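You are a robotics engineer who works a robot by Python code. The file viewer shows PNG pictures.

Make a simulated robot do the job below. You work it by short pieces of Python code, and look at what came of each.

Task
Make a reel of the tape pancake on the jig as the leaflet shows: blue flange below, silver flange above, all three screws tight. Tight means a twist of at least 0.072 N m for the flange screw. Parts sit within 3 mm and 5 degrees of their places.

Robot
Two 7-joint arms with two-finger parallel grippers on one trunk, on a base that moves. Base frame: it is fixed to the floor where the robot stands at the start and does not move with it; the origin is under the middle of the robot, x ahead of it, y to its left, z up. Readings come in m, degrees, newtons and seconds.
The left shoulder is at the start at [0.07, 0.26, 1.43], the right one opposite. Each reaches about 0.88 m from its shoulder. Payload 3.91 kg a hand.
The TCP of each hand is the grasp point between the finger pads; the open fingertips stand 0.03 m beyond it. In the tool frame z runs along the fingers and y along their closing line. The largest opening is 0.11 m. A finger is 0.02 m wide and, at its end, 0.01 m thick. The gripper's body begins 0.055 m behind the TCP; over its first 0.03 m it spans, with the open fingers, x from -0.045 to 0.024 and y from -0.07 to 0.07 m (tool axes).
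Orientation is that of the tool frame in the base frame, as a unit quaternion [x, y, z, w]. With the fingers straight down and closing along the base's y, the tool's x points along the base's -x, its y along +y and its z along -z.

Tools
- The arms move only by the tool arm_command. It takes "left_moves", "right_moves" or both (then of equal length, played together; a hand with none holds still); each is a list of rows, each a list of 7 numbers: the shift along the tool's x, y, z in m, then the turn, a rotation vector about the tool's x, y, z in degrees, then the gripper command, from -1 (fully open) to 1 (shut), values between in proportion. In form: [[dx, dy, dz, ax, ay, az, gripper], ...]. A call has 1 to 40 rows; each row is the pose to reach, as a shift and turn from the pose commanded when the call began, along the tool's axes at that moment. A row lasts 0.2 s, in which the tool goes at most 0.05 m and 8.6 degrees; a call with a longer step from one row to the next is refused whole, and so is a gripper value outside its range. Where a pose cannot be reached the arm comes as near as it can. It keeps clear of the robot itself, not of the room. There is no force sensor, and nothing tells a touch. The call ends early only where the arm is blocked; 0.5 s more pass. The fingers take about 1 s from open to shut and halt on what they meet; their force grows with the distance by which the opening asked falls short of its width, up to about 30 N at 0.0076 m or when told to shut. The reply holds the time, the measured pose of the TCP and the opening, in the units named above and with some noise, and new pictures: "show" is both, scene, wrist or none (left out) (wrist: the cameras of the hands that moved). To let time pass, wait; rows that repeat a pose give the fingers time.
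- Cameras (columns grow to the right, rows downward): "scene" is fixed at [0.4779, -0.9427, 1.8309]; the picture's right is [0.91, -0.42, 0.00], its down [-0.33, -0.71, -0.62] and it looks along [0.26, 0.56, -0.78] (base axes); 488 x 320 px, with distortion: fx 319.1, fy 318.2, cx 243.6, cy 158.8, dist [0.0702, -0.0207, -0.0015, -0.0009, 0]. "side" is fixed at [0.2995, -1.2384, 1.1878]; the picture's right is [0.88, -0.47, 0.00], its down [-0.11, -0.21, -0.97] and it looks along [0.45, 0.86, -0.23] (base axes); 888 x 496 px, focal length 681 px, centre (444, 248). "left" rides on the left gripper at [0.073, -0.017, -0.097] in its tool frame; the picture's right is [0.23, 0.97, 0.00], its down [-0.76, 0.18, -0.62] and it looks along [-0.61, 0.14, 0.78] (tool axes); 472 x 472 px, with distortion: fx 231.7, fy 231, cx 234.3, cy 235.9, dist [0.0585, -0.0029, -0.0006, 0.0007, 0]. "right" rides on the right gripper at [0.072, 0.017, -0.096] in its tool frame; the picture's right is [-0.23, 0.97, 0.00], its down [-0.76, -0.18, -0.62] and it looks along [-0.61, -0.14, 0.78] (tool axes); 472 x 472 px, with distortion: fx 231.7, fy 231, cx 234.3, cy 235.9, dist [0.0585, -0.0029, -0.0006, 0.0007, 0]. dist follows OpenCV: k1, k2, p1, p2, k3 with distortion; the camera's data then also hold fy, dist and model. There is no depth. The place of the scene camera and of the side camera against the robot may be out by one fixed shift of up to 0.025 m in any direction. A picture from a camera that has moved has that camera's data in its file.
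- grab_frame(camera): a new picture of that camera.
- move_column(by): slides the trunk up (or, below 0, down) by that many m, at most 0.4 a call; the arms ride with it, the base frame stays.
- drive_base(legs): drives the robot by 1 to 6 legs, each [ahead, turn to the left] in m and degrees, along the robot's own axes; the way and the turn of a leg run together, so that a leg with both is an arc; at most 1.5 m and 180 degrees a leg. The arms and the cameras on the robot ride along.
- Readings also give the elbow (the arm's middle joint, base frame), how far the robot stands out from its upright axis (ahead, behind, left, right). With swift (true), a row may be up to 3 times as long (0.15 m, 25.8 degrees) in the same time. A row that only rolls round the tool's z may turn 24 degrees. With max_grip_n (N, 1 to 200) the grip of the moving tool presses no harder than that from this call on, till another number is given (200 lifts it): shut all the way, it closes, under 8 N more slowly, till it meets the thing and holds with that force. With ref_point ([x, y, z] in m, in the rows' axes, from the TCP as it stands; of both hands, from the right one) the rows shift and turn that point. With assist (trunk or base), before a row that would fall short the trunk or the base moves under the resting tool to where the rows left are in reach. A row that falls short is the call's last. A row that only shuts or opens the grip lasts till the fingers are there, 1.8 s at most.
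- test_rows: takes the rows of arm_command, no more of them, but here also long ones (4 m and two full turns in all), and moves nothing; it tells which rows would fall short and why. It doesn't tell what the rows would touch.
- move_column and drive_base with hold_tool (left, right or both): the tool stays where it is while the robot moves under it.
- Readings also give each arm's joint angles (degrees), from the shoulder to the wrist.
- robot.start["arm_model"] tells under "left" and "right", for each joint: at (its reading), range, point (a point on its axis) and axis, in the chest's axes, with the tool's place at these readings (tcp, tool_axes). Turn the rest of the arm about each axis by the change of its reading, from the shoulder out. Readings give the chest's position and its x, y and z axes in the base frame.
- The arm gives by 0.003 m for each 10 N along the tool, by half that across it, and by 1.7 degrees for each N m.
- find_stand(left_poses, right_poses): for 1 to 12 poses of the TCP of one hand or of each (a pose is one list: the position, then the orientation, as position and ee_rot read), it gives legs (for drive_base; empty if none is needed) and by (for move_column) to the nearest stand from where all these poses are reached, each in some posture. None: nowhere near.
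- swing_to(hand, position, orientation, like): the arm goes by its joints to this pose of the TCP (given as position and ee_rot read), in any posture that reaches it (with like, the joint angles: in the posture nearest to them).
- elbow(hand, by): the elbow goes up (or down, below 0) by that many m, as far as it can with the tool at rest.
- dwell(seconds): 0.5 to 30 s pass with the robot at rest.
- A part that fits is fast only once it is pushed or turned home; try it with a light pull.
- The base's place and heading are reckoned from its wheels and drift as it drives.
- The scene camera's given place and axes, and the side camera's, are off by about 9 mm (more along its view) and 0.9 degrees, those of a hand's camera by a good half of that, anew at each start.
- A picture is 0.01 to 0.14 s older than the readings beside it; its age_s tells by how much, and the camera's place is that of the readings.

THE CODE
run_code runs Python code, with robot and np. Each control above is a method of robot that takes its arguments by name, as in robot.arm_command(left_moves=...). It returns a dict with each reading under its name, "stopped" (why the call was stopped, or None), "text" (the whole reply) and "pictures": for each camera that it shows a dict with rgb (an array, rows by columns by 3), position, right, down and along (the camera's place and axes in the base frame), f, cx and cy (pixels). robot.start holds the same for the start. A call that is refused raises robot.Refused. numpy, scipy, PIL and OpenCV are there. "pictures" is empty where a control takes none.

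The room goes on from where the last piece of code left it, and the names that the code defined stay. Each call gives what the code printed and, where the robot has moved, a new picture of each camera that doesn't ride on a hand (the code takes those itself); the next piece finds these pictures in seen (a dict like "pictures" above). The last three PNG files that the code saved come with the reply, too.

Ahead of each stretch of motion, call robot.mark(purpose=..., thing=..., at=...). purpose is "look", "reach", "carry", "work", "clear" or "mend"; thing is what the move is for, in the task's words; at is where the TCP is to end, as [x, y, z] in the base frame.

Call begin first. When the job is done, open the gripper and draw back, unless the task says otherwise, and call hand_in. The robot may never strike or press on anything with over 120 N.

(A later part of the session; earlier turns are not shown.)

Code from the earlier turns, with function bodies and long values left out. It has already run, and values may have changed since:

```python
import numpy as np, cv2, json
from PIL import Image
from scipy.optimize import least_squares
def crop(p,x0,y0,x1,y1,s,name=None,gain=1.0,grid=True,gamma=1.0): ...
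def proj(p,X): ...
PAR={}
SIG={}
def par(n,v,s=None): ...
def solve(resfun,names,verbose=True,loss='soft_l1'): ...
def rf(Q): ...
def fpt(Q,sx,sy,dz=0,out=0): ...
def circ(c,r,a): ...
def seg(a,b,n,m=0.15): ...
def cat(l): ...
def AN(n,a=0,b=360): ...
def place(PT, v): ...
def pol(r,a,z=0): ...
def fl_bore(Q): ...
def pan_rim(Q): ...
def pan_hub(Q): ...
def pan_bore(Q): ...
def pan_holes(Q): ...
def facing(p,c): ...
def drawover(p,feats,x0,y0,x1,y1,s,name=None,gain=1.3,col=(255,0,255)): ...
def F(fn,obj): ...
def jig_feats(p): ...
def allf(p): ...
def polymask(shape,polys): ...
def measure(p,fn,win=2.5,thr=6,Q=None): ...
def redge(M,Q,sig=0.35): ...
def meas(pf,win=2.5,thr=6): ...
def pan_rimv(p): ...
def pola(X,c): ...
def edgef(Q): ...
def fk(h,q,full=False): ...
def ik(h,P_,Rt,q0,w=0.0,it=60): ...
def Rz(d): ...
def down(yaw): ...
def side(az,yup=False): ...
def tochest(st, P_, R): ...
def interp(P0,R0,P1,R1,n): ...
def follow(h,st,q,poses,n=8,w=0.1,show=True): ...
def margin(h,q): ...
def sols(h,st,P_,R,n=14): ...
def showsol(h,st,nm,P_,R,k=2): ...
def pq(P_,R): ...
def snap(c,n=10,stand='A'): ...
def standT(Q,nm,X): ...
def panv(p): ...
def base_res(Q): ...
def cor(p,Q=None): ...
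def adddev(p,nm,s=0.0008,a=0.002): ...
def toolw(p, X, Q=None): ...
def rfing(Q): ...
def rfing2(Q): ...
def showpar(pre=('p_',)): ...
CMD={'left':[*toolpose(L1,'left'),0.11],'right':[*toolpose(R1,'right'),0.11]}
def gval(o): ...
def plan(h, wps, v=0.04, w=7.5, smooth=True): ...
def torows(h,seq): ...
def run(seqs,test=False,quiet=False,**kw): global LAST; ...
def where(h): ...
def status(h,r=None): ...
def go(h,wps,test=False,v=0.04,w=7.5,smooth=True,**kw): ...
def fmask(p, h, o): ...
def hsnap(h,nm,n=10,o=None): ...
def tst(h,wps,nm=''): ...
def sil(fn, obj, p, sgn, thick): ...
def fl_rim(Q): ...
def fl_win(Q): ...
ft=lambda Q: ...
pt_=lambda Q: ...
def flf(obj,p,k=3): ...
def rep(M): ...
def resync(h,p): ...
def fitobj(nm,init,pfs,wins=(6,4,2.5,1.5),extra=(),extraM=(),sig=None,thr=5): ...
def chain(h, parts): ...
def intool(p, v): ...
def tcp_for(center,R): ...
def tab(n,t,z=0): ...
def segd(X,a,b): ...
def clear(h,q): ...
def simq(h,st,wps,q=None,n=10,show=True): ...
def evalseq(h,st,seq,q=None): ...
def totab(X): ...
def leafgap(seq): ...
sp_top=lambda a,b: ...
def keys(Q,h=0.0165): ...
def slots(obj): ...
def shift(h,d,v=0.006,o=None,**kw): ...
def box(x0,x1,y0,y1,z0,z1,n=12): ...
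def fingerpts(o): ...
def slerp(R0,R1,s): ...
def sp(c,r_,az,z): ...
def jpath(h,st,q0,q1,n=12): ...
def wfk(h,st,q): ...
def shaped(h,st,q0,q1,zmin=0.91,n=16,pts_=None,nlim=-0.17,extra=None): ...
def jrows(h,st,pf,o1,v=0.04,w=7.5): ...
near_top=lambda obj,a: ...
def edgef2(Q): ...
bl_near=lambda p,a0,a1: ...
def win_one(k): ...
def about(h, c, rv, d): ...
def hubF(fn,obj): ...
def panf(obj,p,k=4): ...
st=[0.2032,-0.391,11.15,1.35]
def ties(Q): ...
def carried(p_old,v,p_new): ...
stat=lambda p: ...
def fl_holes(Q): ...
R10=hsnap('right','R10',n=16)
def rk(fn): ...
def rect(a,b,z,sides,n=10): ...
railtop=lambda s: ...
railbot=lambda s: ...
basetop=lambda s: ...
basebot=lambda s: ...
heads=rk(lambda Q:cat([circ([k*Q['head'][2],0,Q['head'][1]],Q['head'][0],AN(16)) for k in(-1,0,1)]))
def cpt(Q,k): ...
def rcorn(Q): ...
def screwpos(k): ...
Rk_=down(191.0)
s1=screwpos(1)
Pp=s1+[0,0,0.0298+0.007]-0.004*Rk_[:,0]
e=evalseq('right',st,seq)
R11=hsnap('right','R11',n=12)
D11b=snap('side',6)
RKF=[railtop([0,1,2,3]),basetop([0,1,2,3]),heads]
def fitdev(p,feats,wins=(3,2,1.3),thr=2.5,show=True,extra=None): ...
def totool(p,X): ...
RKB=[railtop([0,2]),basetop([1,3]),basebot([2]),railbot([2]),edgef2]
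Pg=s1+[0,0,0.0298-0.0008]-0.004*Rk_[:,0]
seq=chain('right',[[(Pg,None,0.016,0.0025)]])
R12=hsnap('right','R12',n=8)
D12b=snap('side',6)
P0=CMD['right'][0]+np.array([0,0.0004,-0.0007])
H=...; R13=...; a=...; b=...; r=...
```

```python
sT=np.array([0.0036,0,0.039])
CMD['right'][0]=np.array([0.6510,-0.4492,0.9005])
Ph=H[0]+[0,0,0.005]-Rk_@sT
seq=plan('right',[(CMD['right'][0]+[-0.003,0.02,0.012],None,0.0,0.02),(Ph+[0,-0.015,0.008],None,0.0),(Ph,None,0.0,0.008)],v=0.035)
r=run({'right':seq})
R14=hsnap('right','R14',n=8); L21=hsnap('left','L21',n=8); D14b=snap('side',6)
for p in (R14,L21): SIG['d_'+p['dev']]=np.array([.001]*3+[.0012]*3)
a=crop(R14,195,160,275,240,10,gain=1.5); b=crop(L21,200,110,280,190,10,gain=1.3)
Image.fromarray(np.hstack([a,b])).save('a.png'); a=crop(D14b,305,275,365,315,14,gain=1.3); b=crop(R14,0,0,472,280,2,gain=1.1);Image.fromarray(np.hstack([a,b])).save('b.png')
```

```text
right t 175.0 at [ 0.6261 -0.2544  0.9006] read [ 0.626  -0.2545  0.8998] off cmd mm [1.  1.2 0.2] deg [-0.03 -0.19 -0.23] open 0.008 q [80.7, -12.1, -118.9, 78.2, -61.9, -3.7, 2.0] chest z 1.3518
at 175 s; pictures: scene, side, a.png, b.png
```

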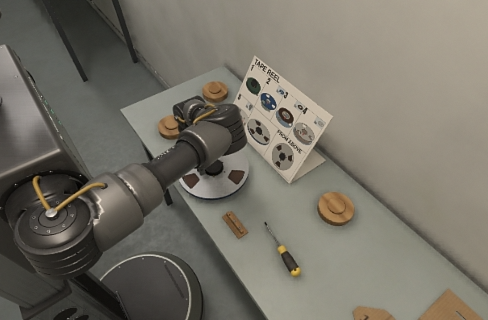

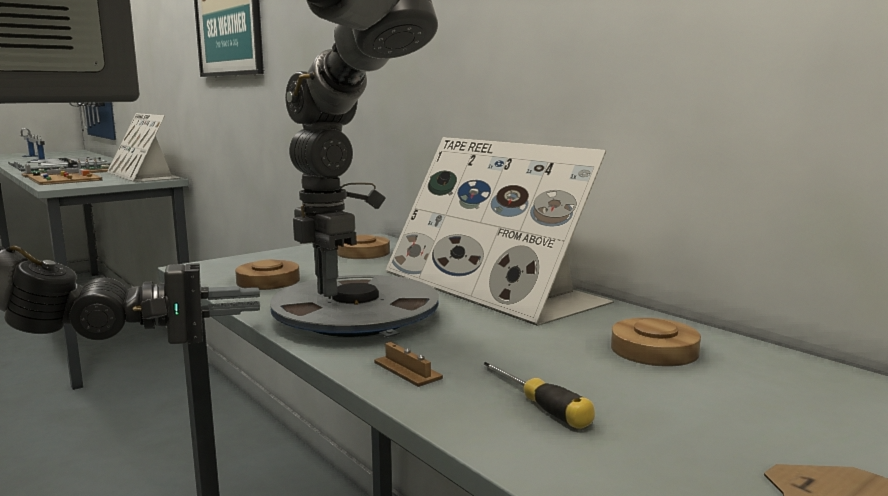

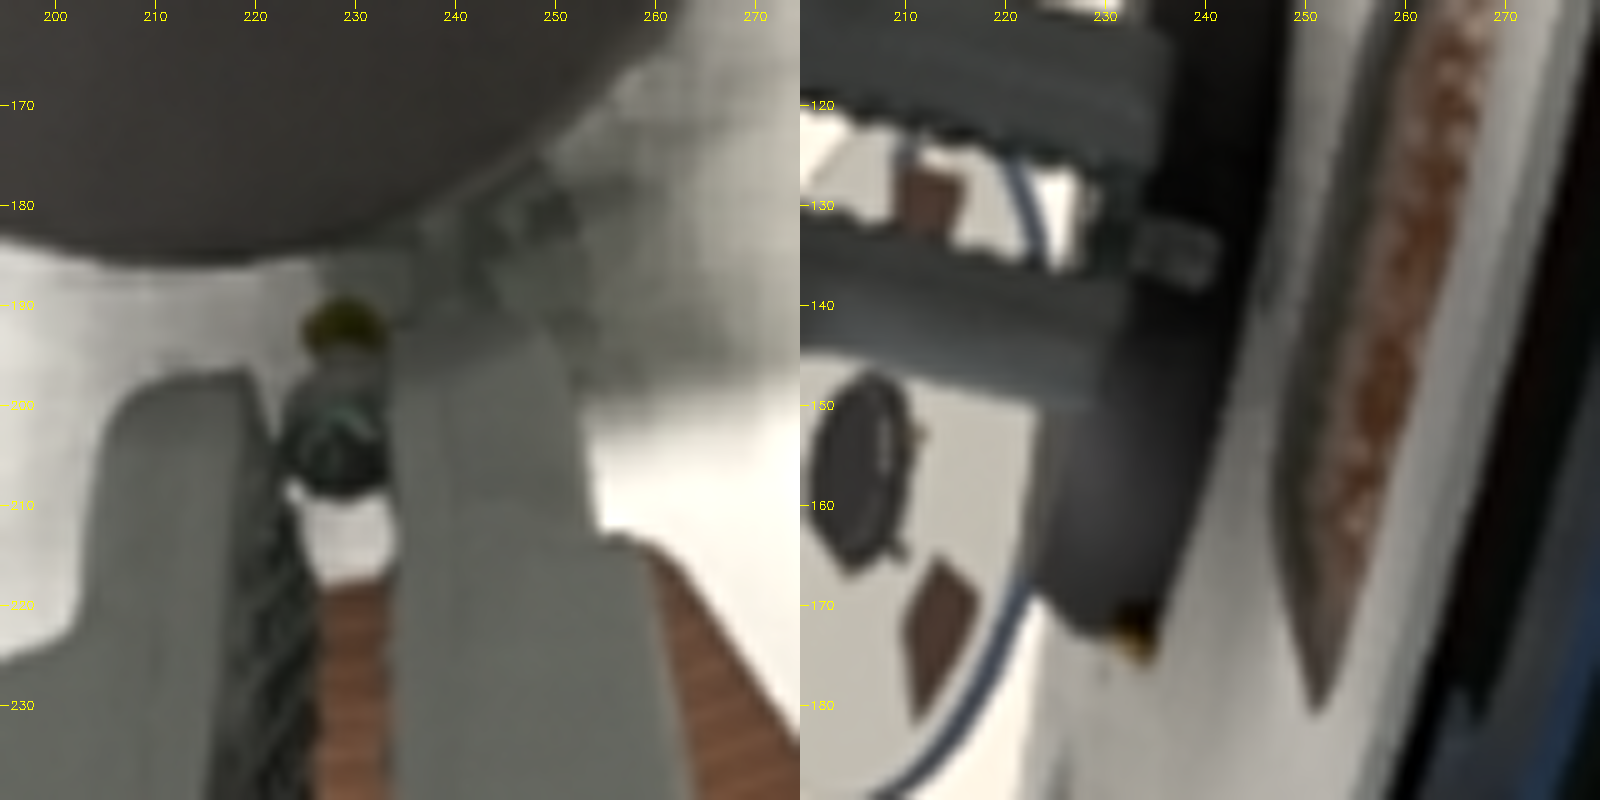

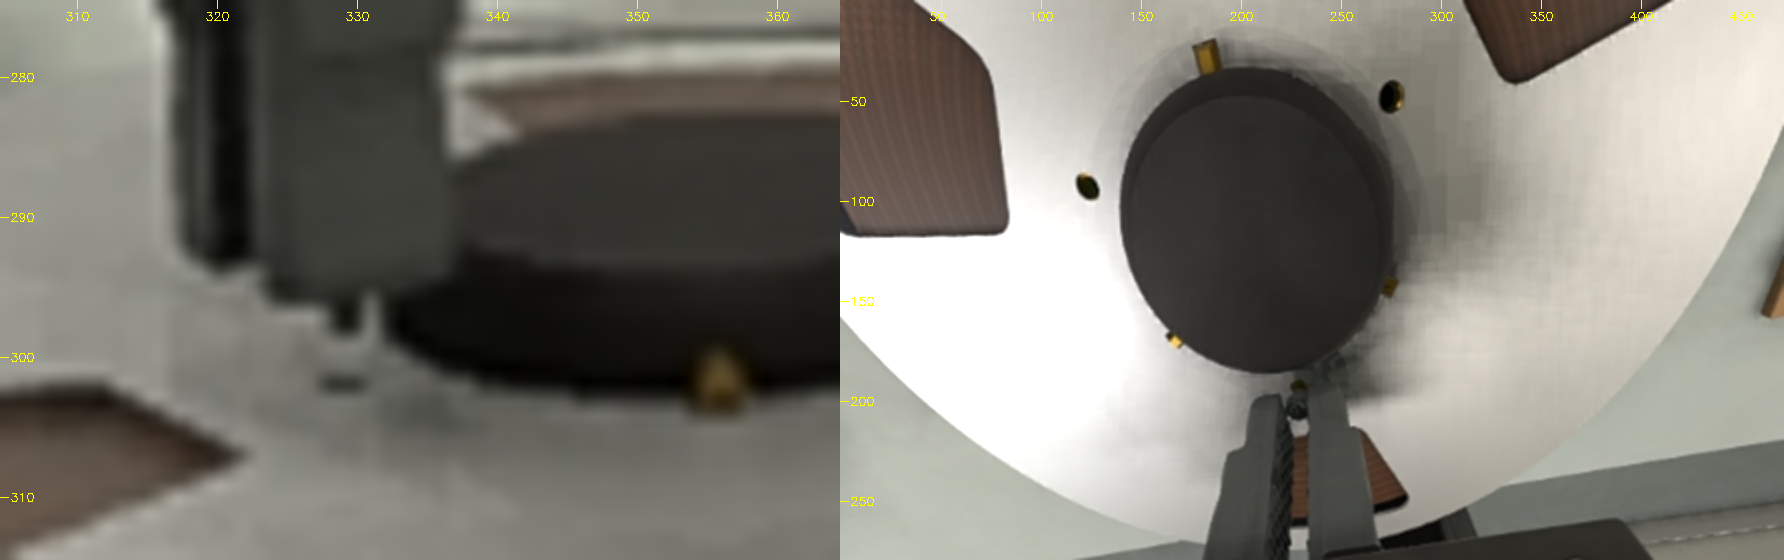

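```python
def topf(p): return flf('top',p,2)+[sp_top(0,360),F(fl_holes,'top')]
fitdev(R14,topf(R14),wins=(4,2,1.3))
def relpos(X0,obs):
    # obs: (picture, pixel of thing, pixel of X0, sigma)
    def f(d): return np.concatenate([((proj(cor(p),X0+d)-proj(cor(p),X0))[0]-(np.array(a)-np.array(b)))/s for p,a,b,s in obs])
    s=least_squares(f,np.zeros(3),x_scale=1e-3); return s.x,np.round(s.fun,1)
print('hole px',proj(cor(R14),H[0]),proj(cor(L21),H[0]),proj(cor(D14b),H[0]))
d,res=relpos(H[0],[(D14b,(329.15,298.0),(328.95,301.8),0.15),(L21,(240.8,135.8),(246.3,138.7),0.6),(R14,(229.0,197.1),(228.9,192.6),0.3)]); print(d*1e3,res)
print('tip in tool',totool(R14,H[0]+d))
def screwmodel(x,y=0,z=0.0305,Ls=0.008,rs=0.002):
    return np.vstack([circ([x,y,z],0.004,AN(20))[0],circ([x,y,z-0.002],0.004,AN(20))[0],circ([x,y,z+Ls],rs,AN(14))[0]])
tt=totool(R14,H[0]+d); m=toolw(R14,screwmodel(tt[0],tt[1],0.0305,tt[2]-0.0305)); hc=F(fl_holes,'top')
a=drawover(R14,[m,hc],214,180,244,215,24,gain=1.6); b=drawover(L21,[m,hc],220,118,255,153,24,gain=1.8); Image.fromarray(np.hstack([a,b])).save('a.png')
```

```text
R14 52 0.09 0.14; R14 27 -0.19 0.39; R14 16 -0.20 0.21; R14 26 -0.35 0.37; 
dev [-0.0004 -0.0011 -0.0002  0.0017  0.0014  0.0006] TCP [ 0.6257 -0.2555  0.9005]
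hole px [[229.2015 193.1481]] [[246.5784 137.7661]] [[329.1253 301.7275]]
[ 0.1723 -0.4015  6.3223] [-1.2 -0.1 -1.7  1.3  1.  -1.2]
tip in tool [0.0029 0.0004 0.0377]
at 175 s; pictures: a.png
```

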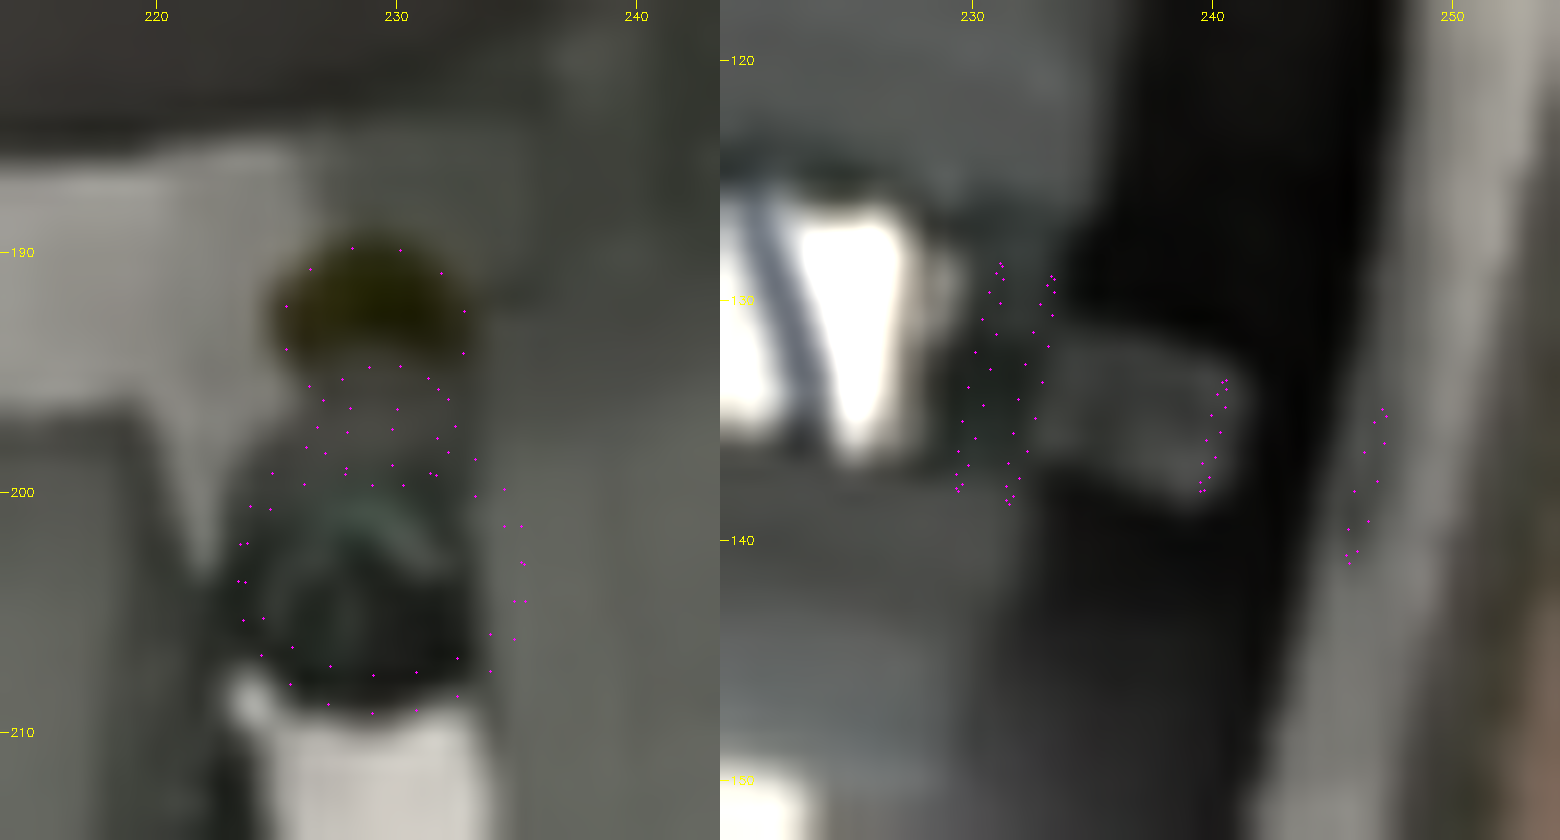

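```python
r=shift('right',[0,0.0002,-0.005],v=0.0015)
R15=hsnap('right','R15',n=8); L22=hsnap('left','L22',n=8); D15b=snap('side',6)
for p in (R15,L22): SIG['d_'+p['dev']]=np.array([.001]*3+[.0012]*3)
fitdev(R15,topf(R15),wins=(4,2,1.3))
sT=np.array([0.0031,0.0001,0.0380]); print('tip - hole mm',(toolw(R15,sT)-H[0])*1e3)
m=toolw(R15,screwmodel(sT[0],sT[1],0.0303,0.0078,0.0023))
a=drawover(R15,[m,hc],214,180,244,215,18,gain=1.6); b=crop(L22,225,120,260,155,18,gain=1.8); c=crop(D15b,315,288,345,309,30,gain=1.4); Image.fromarray(np.hstack([a,b,c[:,100:800]])).save('a.png')
```

```text
right t 176.3 at [ 0.6244 -0.2566  0.8975] read [ 0.6252 -0.2552  0.8971] off cmd mm [-0.7 -1.2  2.1] deg [-0.09 -0.21 -0.14] open 0.008 q [80.3, -12.1, -119.1, 77.9, -61.7, -3.9, 1.8] chest z 1.3518
R15 51 0.10 0.14; R15 26 -0.15 0.33; R15 18 -0.17 0.26; R15 27 -0.45 0.45; 
dev [ 0.0012  0.0009 -0.0005  0.0027  0.001  -0.0002] TCP [ 0.6256 -0.2557  0.897 ]
tip - hole mm [ 0.1335 -0.2889  2.5623]
at 176 s; pictures: scene, side, a.png
```

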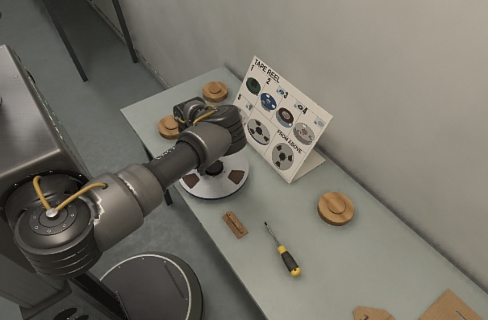

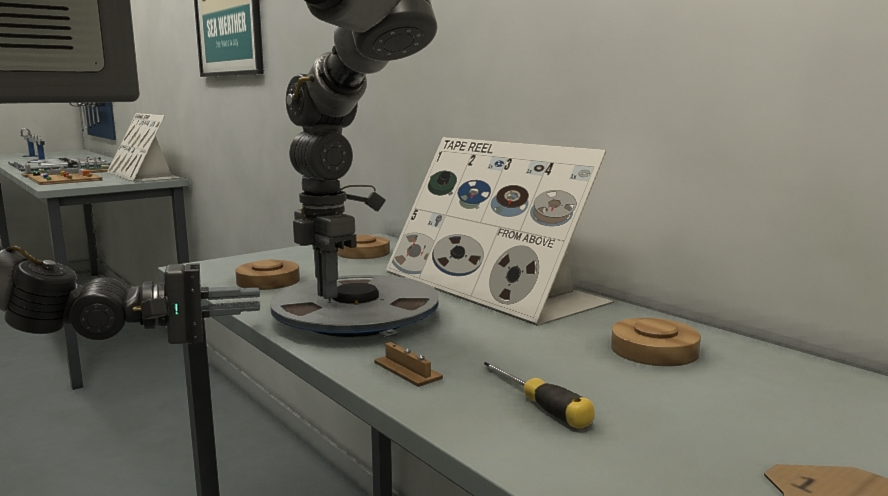

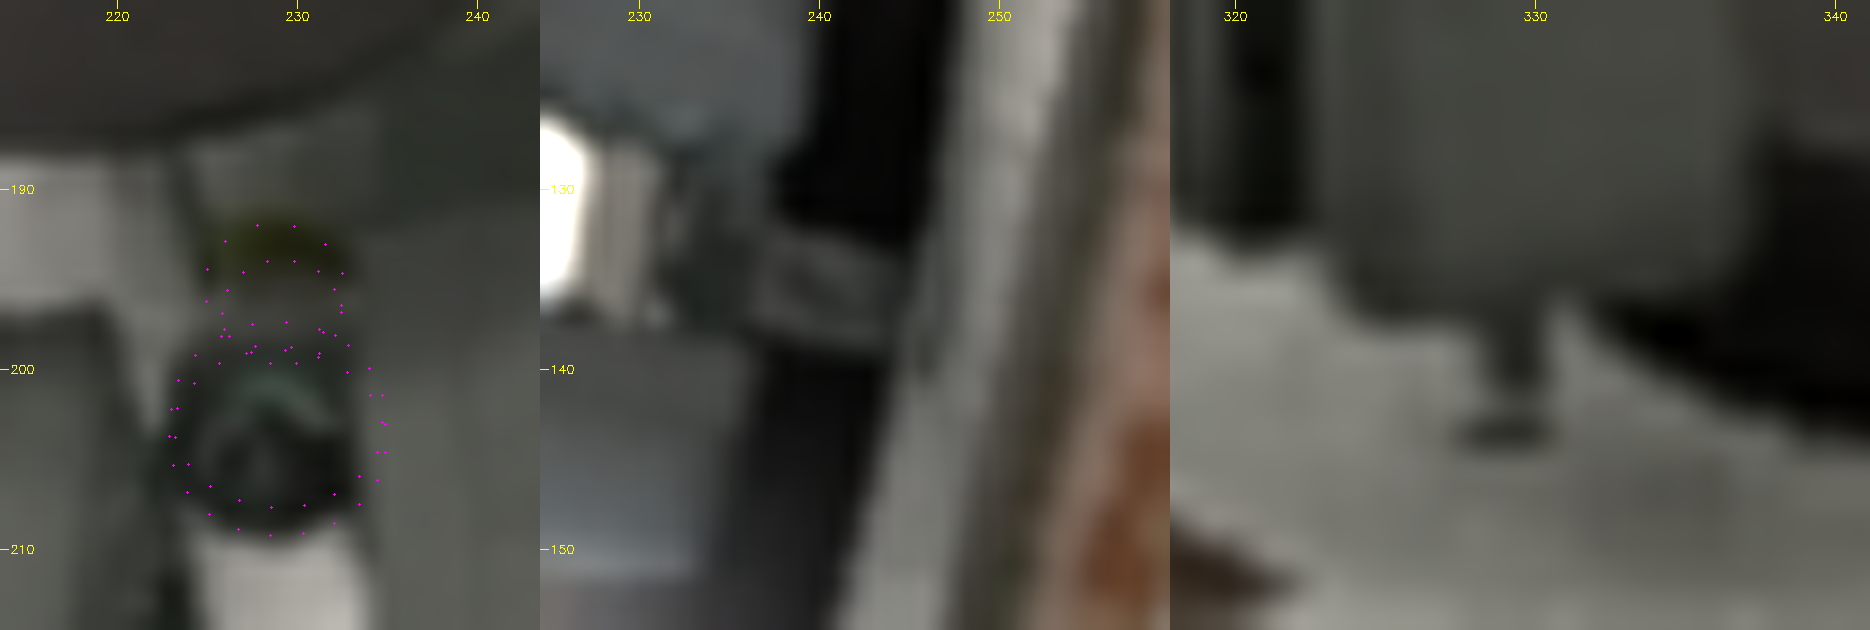

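```python
P0=CMD['right'][0].copy()
r=go('right',[(P0+[-0.0003,0.0006,-0.001],None,0.0),(P0+[-0.0003,0.0006,-0.006],None,0.0)],v=0.001)
R16=hsnap('right','R16',n=8); L23=hsnap('left','L23',n=8); D16b=snap('side',6)
for p in (R16,L23): SIG['d_'+p['dev']]=np.array([.001]*3+[.0012]*3)
fitdev(R16,topf(R16),wins=(4,2,1.3))
print('tip - hole mm',(toolw(R16,sT)-H[0])*1e3)
m=toolw(R16,screwmodel(sT[0],sT[1],0.0303,0.0078,0.0023))
a=drawover(R16,[m,hc],214,180,244,215,18,gain=1.6); b=crop(L23,225,120,260,155,18,gain=1.8); c=crop(D16b,315,288,345,309,30,gain=1.4); Image.fromarray(np.hstack([a,b,c[:,100:800]])).save('a.png')
```

```text
right t 178.7 at [ 0.6255 -0.2561  0.8909] read [ 0.6253 -0.2546  0.8903] off cmd mm [ 0.7 -1.4  1.5] deg [-0.07 -0.14 -0.15] open 0.008 q [79.6, -12.4, -119.6, 76.9, -61.3, -4.1, 1.3] chest z 1.3518
R16 44 0.08 0.13; R16 26 -0.02 0.41; R16 18 -0.31 0.33; R16 24 -0.49 0.49; 
dev [-0.0004  0.0009 -0.0005  0.001   0.0012  0.0007] TCP [ 0.6251 -0.2552  0.8904]
tip - hole mm [-0.4063  0.1225 -4.0878]
at 179 s; pictures: scene, side, a.png
```

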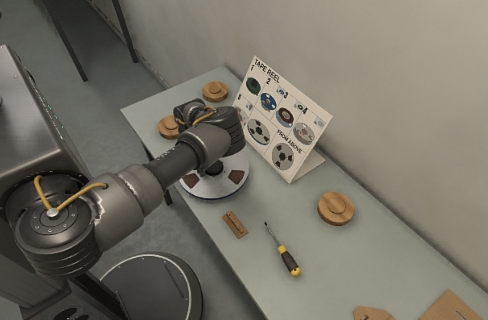

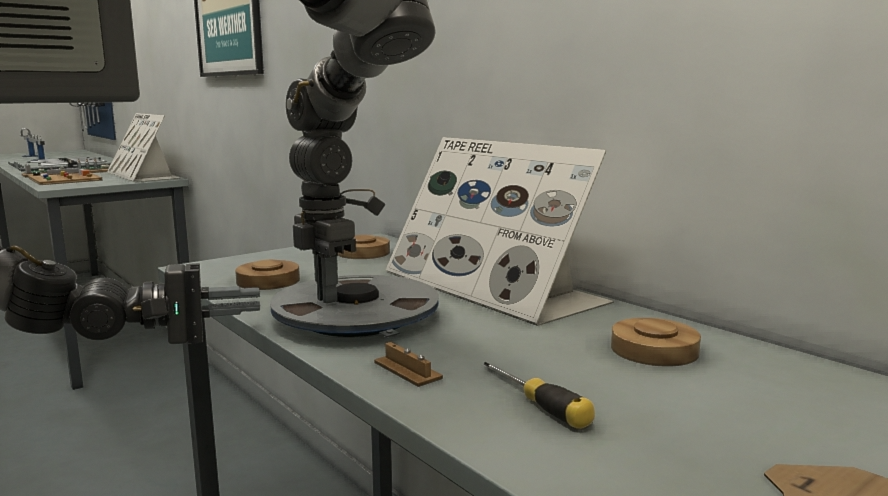

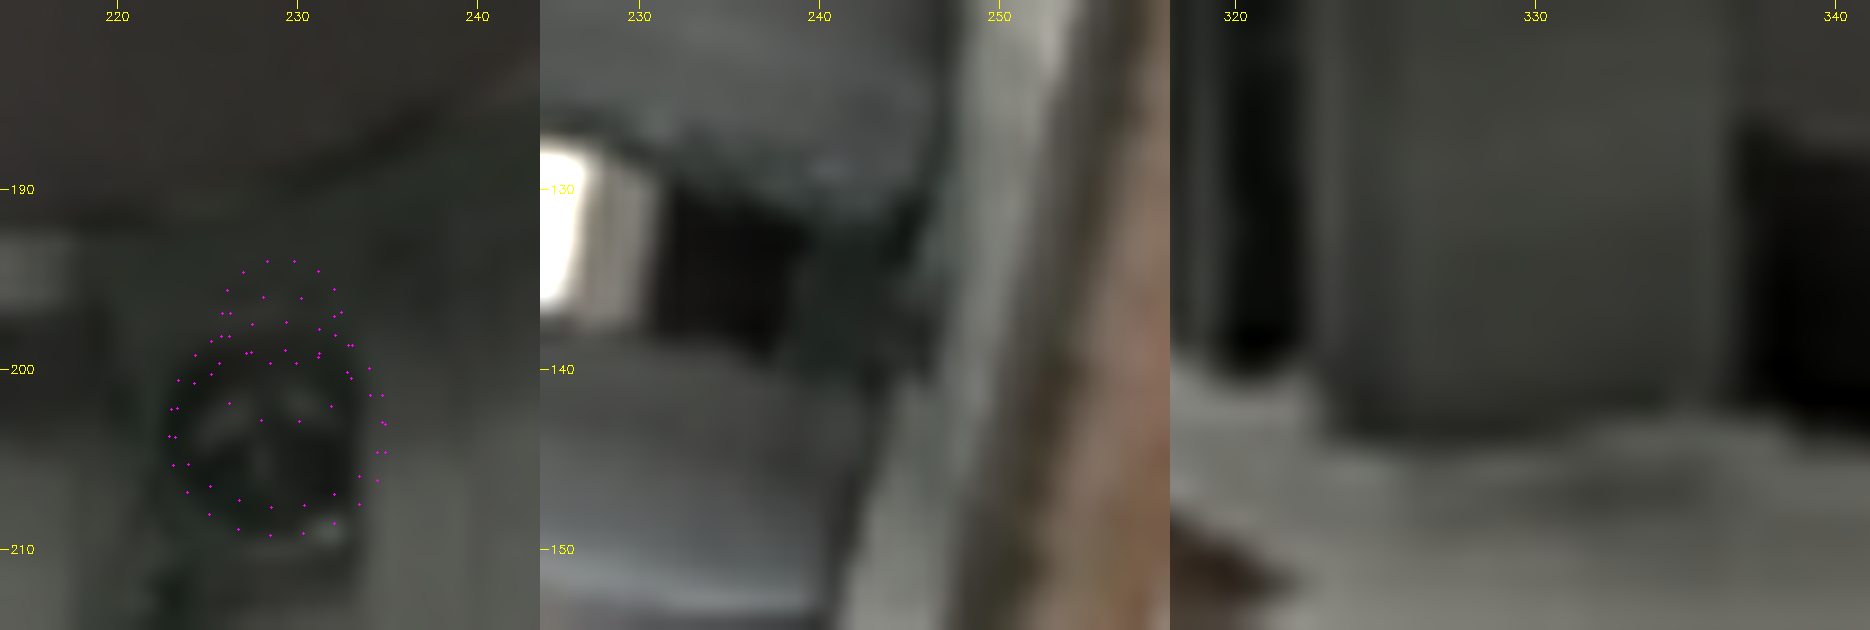

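```python
P0=CMD['right'][0].copy()
robot.mark(purpose='clear',thing='first screw',at=[float(x) for x in P0+[0,0,0.025]])
seq=chain('right',[('grip',0.016,3),[(P0+[0,0,0.012],None,0.016,0.006),(P0+[0,-0.004,0.025],None,0.016,0.012)]])
r=run({'right':seq})
R17=hsnap('right','R17',n=10); L24=hsnap('left','L24',n=8); D17b=snap('side',6)
for p in (R17,L24): SIG['d_'+p['dev']]=np.array([.001]*3+[.0012]*3)
fitdev(R17,topf(R17),wins=(4,2,1.3))
a=drawover(R17,[hc],205,170,240,205,18,gain=1.3); b=crop(L24,225,120,260,155,18,gain=1.8); c=crop(D17b,315,288,345,309,30,gain=1.4); Image.fromarray(np.hstack([a,b,c[:,100:800]])).save('a.png')
```

```text
right t 181.1 at [ 0.6242 -0.2589  0.9158] read [ 0.6248 -0.258   0.9145] off cmd mm [-0.6 -0.1  1.3] deg [ 0.01 -0.1  -0.21] open 0.0161 q [82.3, -11.1, -117.4, 81.1, -63.4, -3.8, 3.6] chest z 1.3518
R17 61 0.02 0.07; R17 25 -0.10 0.30; R17 17 -0.15 0.19; R17 32 -0.36 0.41; 
dev [ 0.0006  0.0006 -0.0003  0.0004  0.0007  0.0004] TCP [ 0.6248 -0.2583  0.9155]
at 181 s; pictures: scene, side, a.png
```

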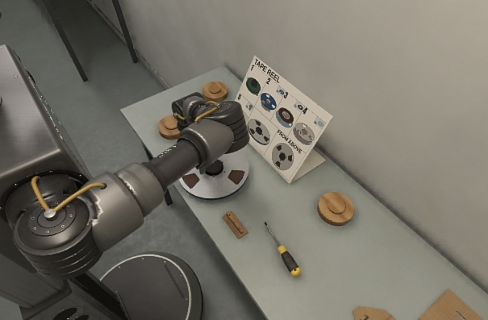

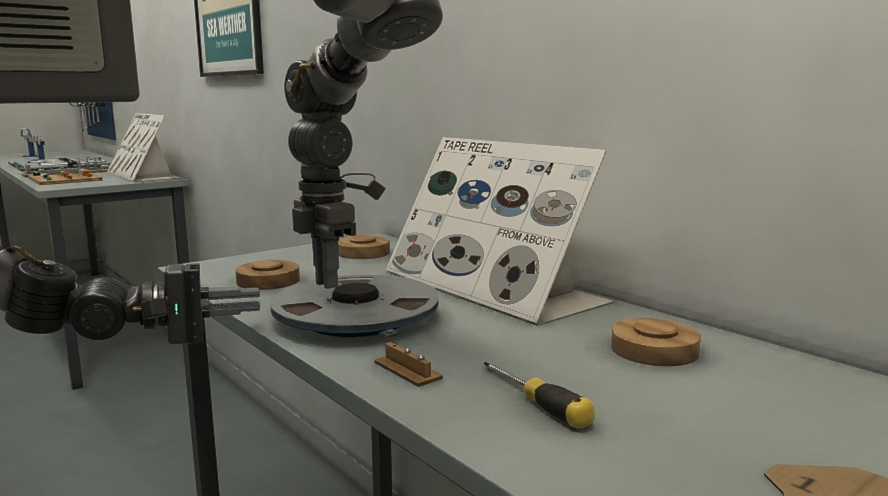

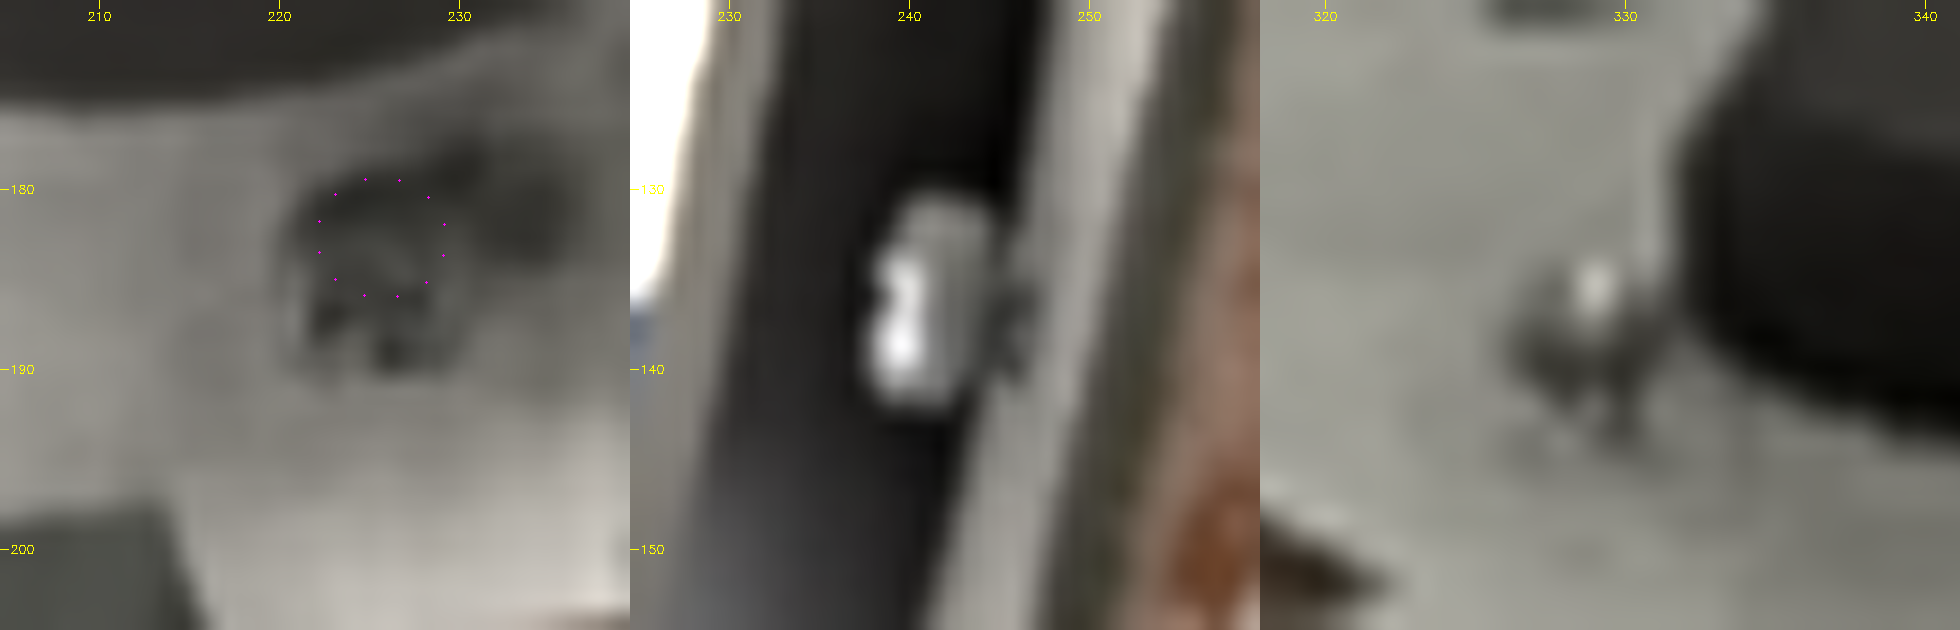

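```python
def setsig(*ps):
    for p in ps: SIG['d_'+p['dev']]=np.array([.001]*3+[.0012]*3)
CMD['right'][0]=toolw(R17,[0,0,0.])
def to_rack(k,nm):
    s=screwpos(k); Pg=np.r_[s[:2],0.8742]-0.0036*Rk_[:,0]
    robot.mark(purpose='reach',thing=nm,at=[float(x) for x in Pg])
    seq=plan('right',[(Pg+[-0.002,0.015,0.036],Rk_,0.016),(Pg+[0,0,0.012],Rk_,0.016,0.014),(Pg,Rk_,0.016,0.003)],v=0.035,w=8)
    r=run({'right':seq})
    p=hsnap('right','Rk%d'%k,n=8); setsig(p); fitdev(p,RKB,wins=(4,2.5,1.3)); print('screw in tool',totool(p,s))
    drawover(p,RKF,150,150,310,250,7,'a.png',gain=1.5); return p
R18=to_rack(0,'second screw')
```

```text
right t 184.4 at [ 0.6541 -0.4814  0.8777] read [ 0.654  -0.4791  0.8762] off cmd mm [-2.4 -2.3  3.5] deg [ 0.   -0.21 -0.16] open 0.0161 q [81.7, 20.3, -125.1, 104.4, -54.5, -16.6, -8.4] chest z 1.3488
Rk0 11 0.04 0.59; Rk0 7 -0.28 0.28; Rk0 10 0.10 0.21; Rk0 9 -0.45 0.45; Rk0 6 0.25 0.44; 
dev [-0.0006  0.0004 -0.0013  0.0003  0.0004  0.0004] TCP [ 0.6536 -0.481   0.8764]
screw in tool [ 0.0067 -0.0014  0.0316]
at 184 s; pictures: scene, side, a.png
```

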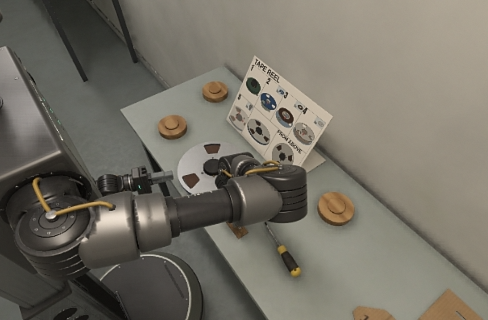

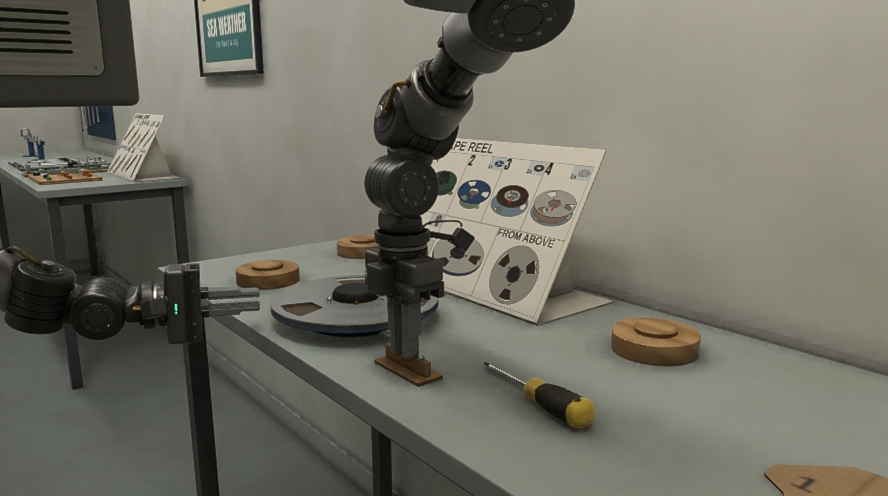

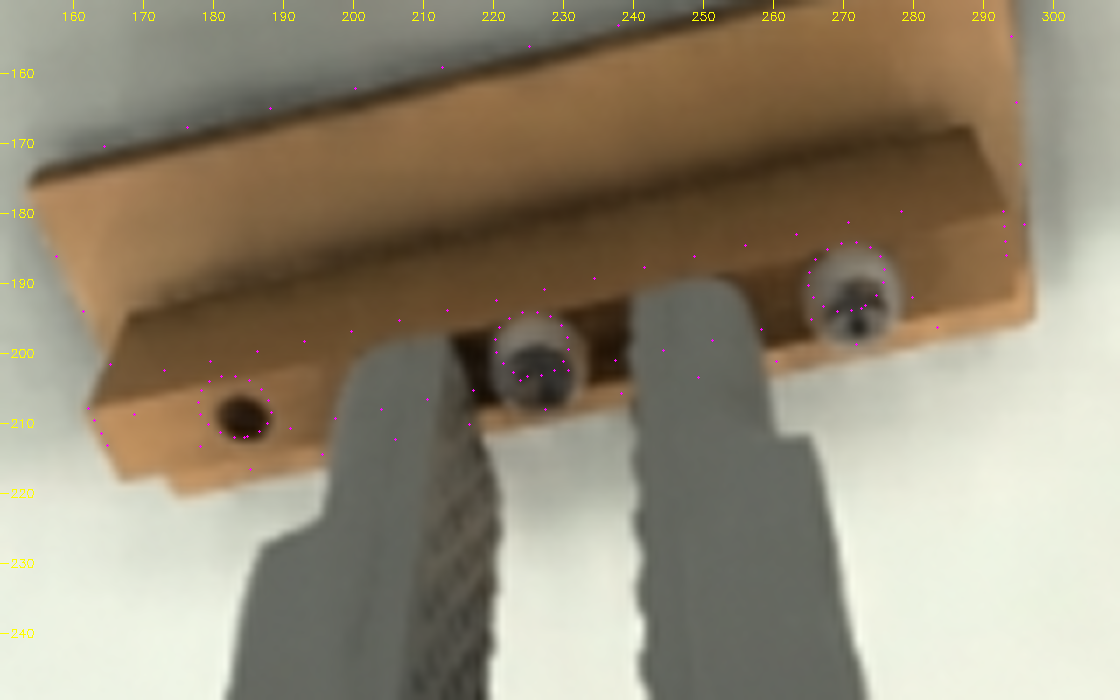

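```python
def initdev(p,pairs):
    solve(lambda Q:np.concatenate([(proj(cor(p,Q),X)[0]-uv)/0.4 for X,uv in pairs]),['d_'+p['dev']],verbose=False)
initdev(R18,[(screwpos(1),(184.2,209.3)),(cpt(PAR,(1,-1,'base',1))[0],(153.8,176.2)),(cpt(PAR,(1,-1,'rail',0))[0],(162.3,208.8)),(cpt(PAR,(-1,-1,'rail',1))[0],(288.3,167.8))])
fitdev(R18,RKB,wins=(1.5,1.2)); e=totool(R18,screwpos(0)); print(e)
def pinch(e,nm,Hk):
    P0=CMD['right'][0]+Rk_@np.array([0,e[1],0])+[0,0,-max(0.0005,e[2]-0.0305+0.0005)]
    r=run({'right':[(P0,Rk_,0.016)]+[(P0,Rk_,0.0)]*4},max_grip_n=10)
    if not r['stopped'] and 0.005<r['right_opening']<0.0095:
        robot.mark(purpose='carry',thing=nm,at=[float(x) for x in Hk+[0,0,0.034]])
        r=go('right',[(P0+[0,0,0.012],None,0.0,0.003),(P0+[0,0,0.028],None,0.0,0.008)])
        p=hsnap('right','Rl'+nm[:3],n=8); setsig(p)
        a=crop(p,205,180,255,225,16,gain=1.5); b=crop(R13,205,180,255,225,16,gain=1.5); Image.fromarray(np.hstack([a,b])).save('a.png'); return p
R19=pinch(e,'second screw',H[2])
```

```text
Rk0 15 0.09 0.16; Rk0 6 -0.17 0.30; Rk0 10 -0.10 0.10; Rk0 10 0.65 0.65; Rk0 1 0.84 0.84; 
dev [ 0.0016  0.0011 -0.0018  0.0003  0.0001  0.0004] TCP [ 0.6557 -0.4803  0.876 ]
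[ 0.0045 -0.001   0.0312]
right t 186.1 at [ 0.6548 -0.4802  0.8757] read [ 0.6547 -0.4785  0.875 ] off cmd mm [-1.5 -2.1  2.7] deg [ 0.07 -0.39 -0.11] open 0.0083 q [81.7, 20.2, -125.1, 104.4, -54.5, -16.7, -8.3] chest z 1.3487
right t 188.0 at [ 0.6563 -0.4802  0.9   ] read [ 0.655  -0.4791  0.9003] off cmd mm [-0.  -2.1 -1. ] deg [ 0.01 -0.35 -0.13] open 0.0083 q [84.5, 20.9, -123.8, 108.0, -56.9, -15.7, -5.7] chest z 1.3481
at 188 s; pictures: scene, side, a.png
```

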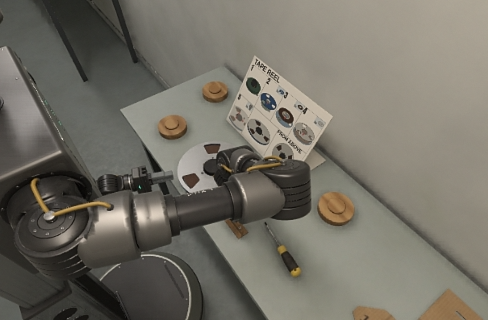

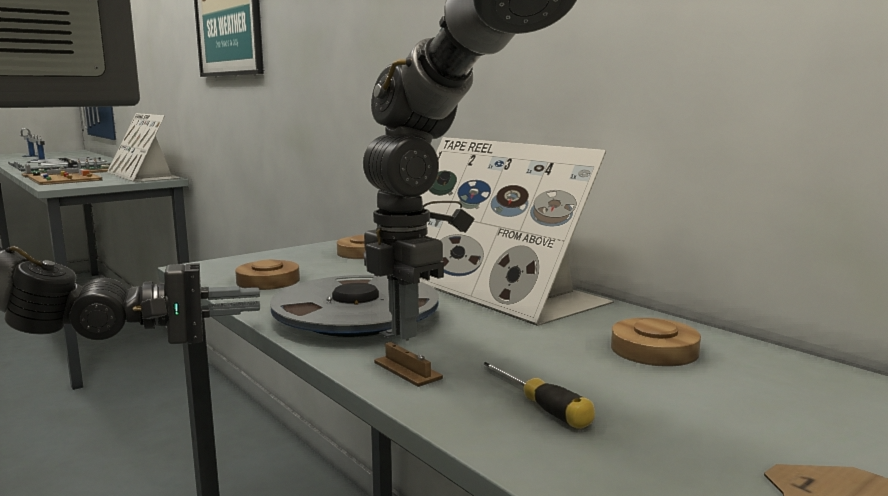

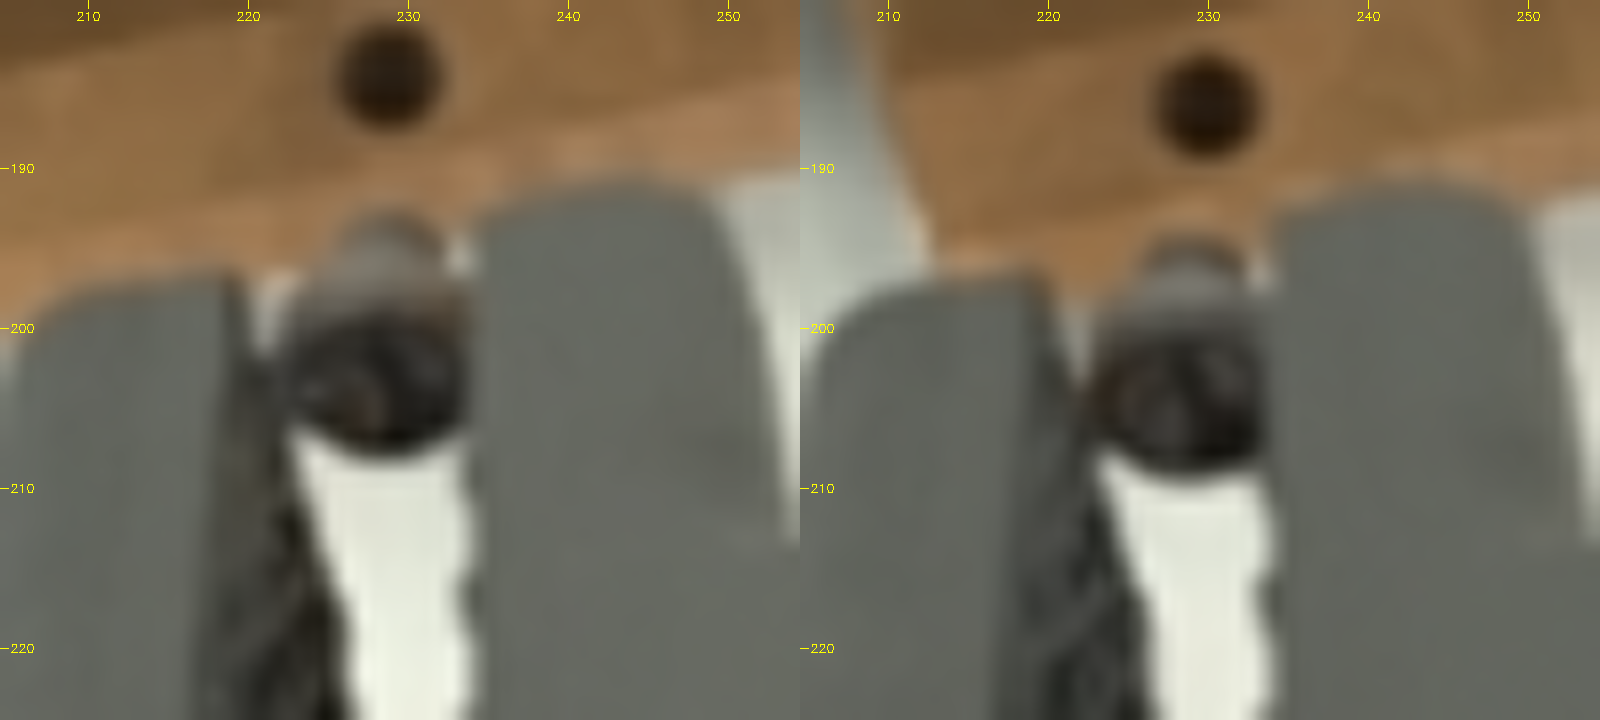

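```python
def hover(Hk,yaw,sT,nm,start):
    Rh=down(yaw); CMD['right'][0]=np.array(start)
    Ph=Hk+[0,0,0.003]-Rh@sT
    R0=CMD['right'][1]
    seq=plan('right',[(CMD['right'][0]+[0,0.03,0.022],slerp(R0,Rh,0.14),0.0,0.02),(np.r_[Ph[:2],0.921],Rh,0.0),(Ph,None,0.0,0.006)],v=0.035,w=8.3)
    e=evalseq('right',st,seq); print(len(seq),e[:3],e[3][-1])
    r=run({'right':seq})
    return look(Hk,sT,nm)
def look(Hk,sT,nm):
    p=hsnap('right',nm,n=8); setsig(p); fitdev(p,topf(p),wins=(5,3,2,1.3))
    e=toolw(p,sT)-Hk; print('tip - hole mm',e*1e3,'tilt',np.degrees(p['tR'][:2,2]))
    m=toolw(p,screwmodel(sT[0],sT[1],sT[2]-0.0077,0.0078,0.0023))
    a=drawover(p,[m,hc],214,180,244,215,18,gain=1.6); b=crop(p,214,180,244,215,18,gain=2.5); c=drawover(p,topf(p),60,0,400,315,2,gain=1.1)
    Image.fromarray(np.hstack([a,b,c])).save('a.png'); return p,e
sT=np.array([0.0043,0.0001,0.0381])
R20,e=hover(H[2],70.9,sT,'R20',[0.6557,-0.4797,0.9005])
```

```text
22 (np.float64(0.004169104914512665), np.float64(0.0), array([0.17  , 0.1663])) [  72.6905  -23.     -107.6416   35.8931  -70.9899   -0.9364   91.6951]
right t 192.8 at [ 0.6931 -0.1977  0.8986] read [ 0.6929 -0.1972  0.8966] off cmd mm [ 0.6 -0.8  1.1] deg [-0.13  0.04 -0.26] open 0.0083 q [72.2, -23.3, -106.5, 35.0, -71.5, -1.9, 90.7] chest z 1.3509
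R20 50 0.04 0.08; R20 25 0.01 0.23; R20 22 -0.28 0.28; R20 26 -0.25 0.32; 
dev [-0.0002  0.0007 -0.0006  0.001   0.0015  0.0017] TCP [ 0.6929 -0.197   0.8981]
tip - hole mm [ 0.3192 -0.158   3.5118] tilt [-0.0364 -0.1263]
at 193 s; pictures: scene, side, a.png
```

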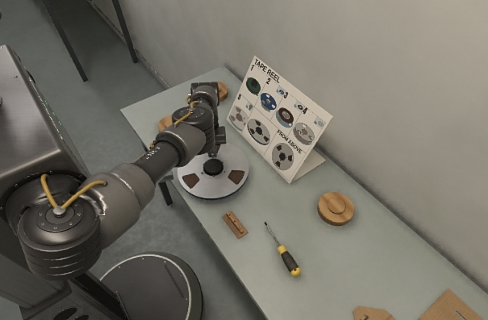

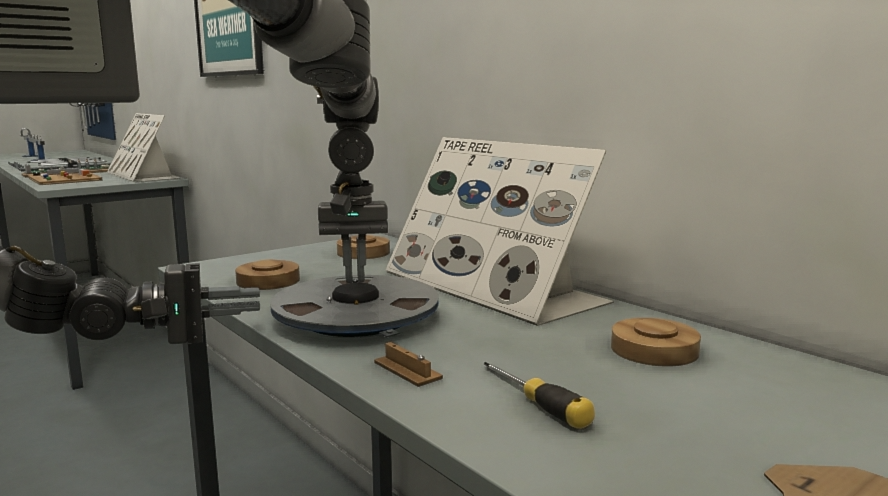

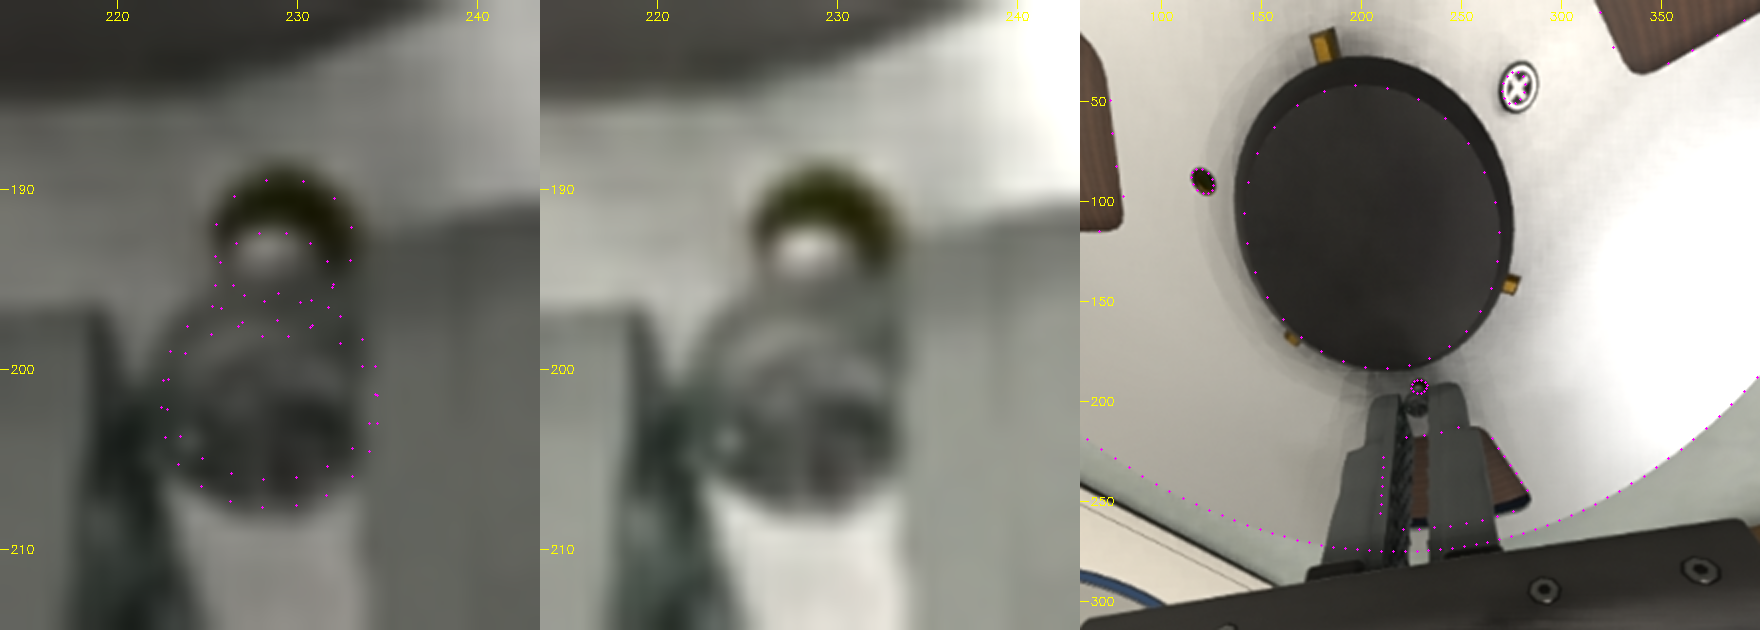

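```python
r=shift('right',[-0.00045,-0.0001,-0.003],v=0.001)
R21,e=look(H[2],sT,'R21')
```

```text
right t 194.0 at [ 0.6923 -0.1974  0.8945] read [ 0.6912 -0.195   0.8954] off cmd mm [ 0.3 -0.4 -0.1] deg [-0.07  0.1  -0.12] open 0.0083 q [71.8, -23.8, -107.0, 33.8, -71.1, -1.6, 90.2] chest z 1.3509
R21 47 0.05 0.09; R21 25 -0.16 0.23; R21 21 -0.23 0.23; R21 24 -0.43 0.50; 
dev [-0.0001  0.0013  0.0004  0.001   0.0014  0.0005] TCP [ 0.6922 -0.1961  0.8948]
tip - hole mm [-0.4194  0.8264  0.2614] tilt [-0.0992 -0.0656]
at 194 s; pictures: scene, side, a.png
```

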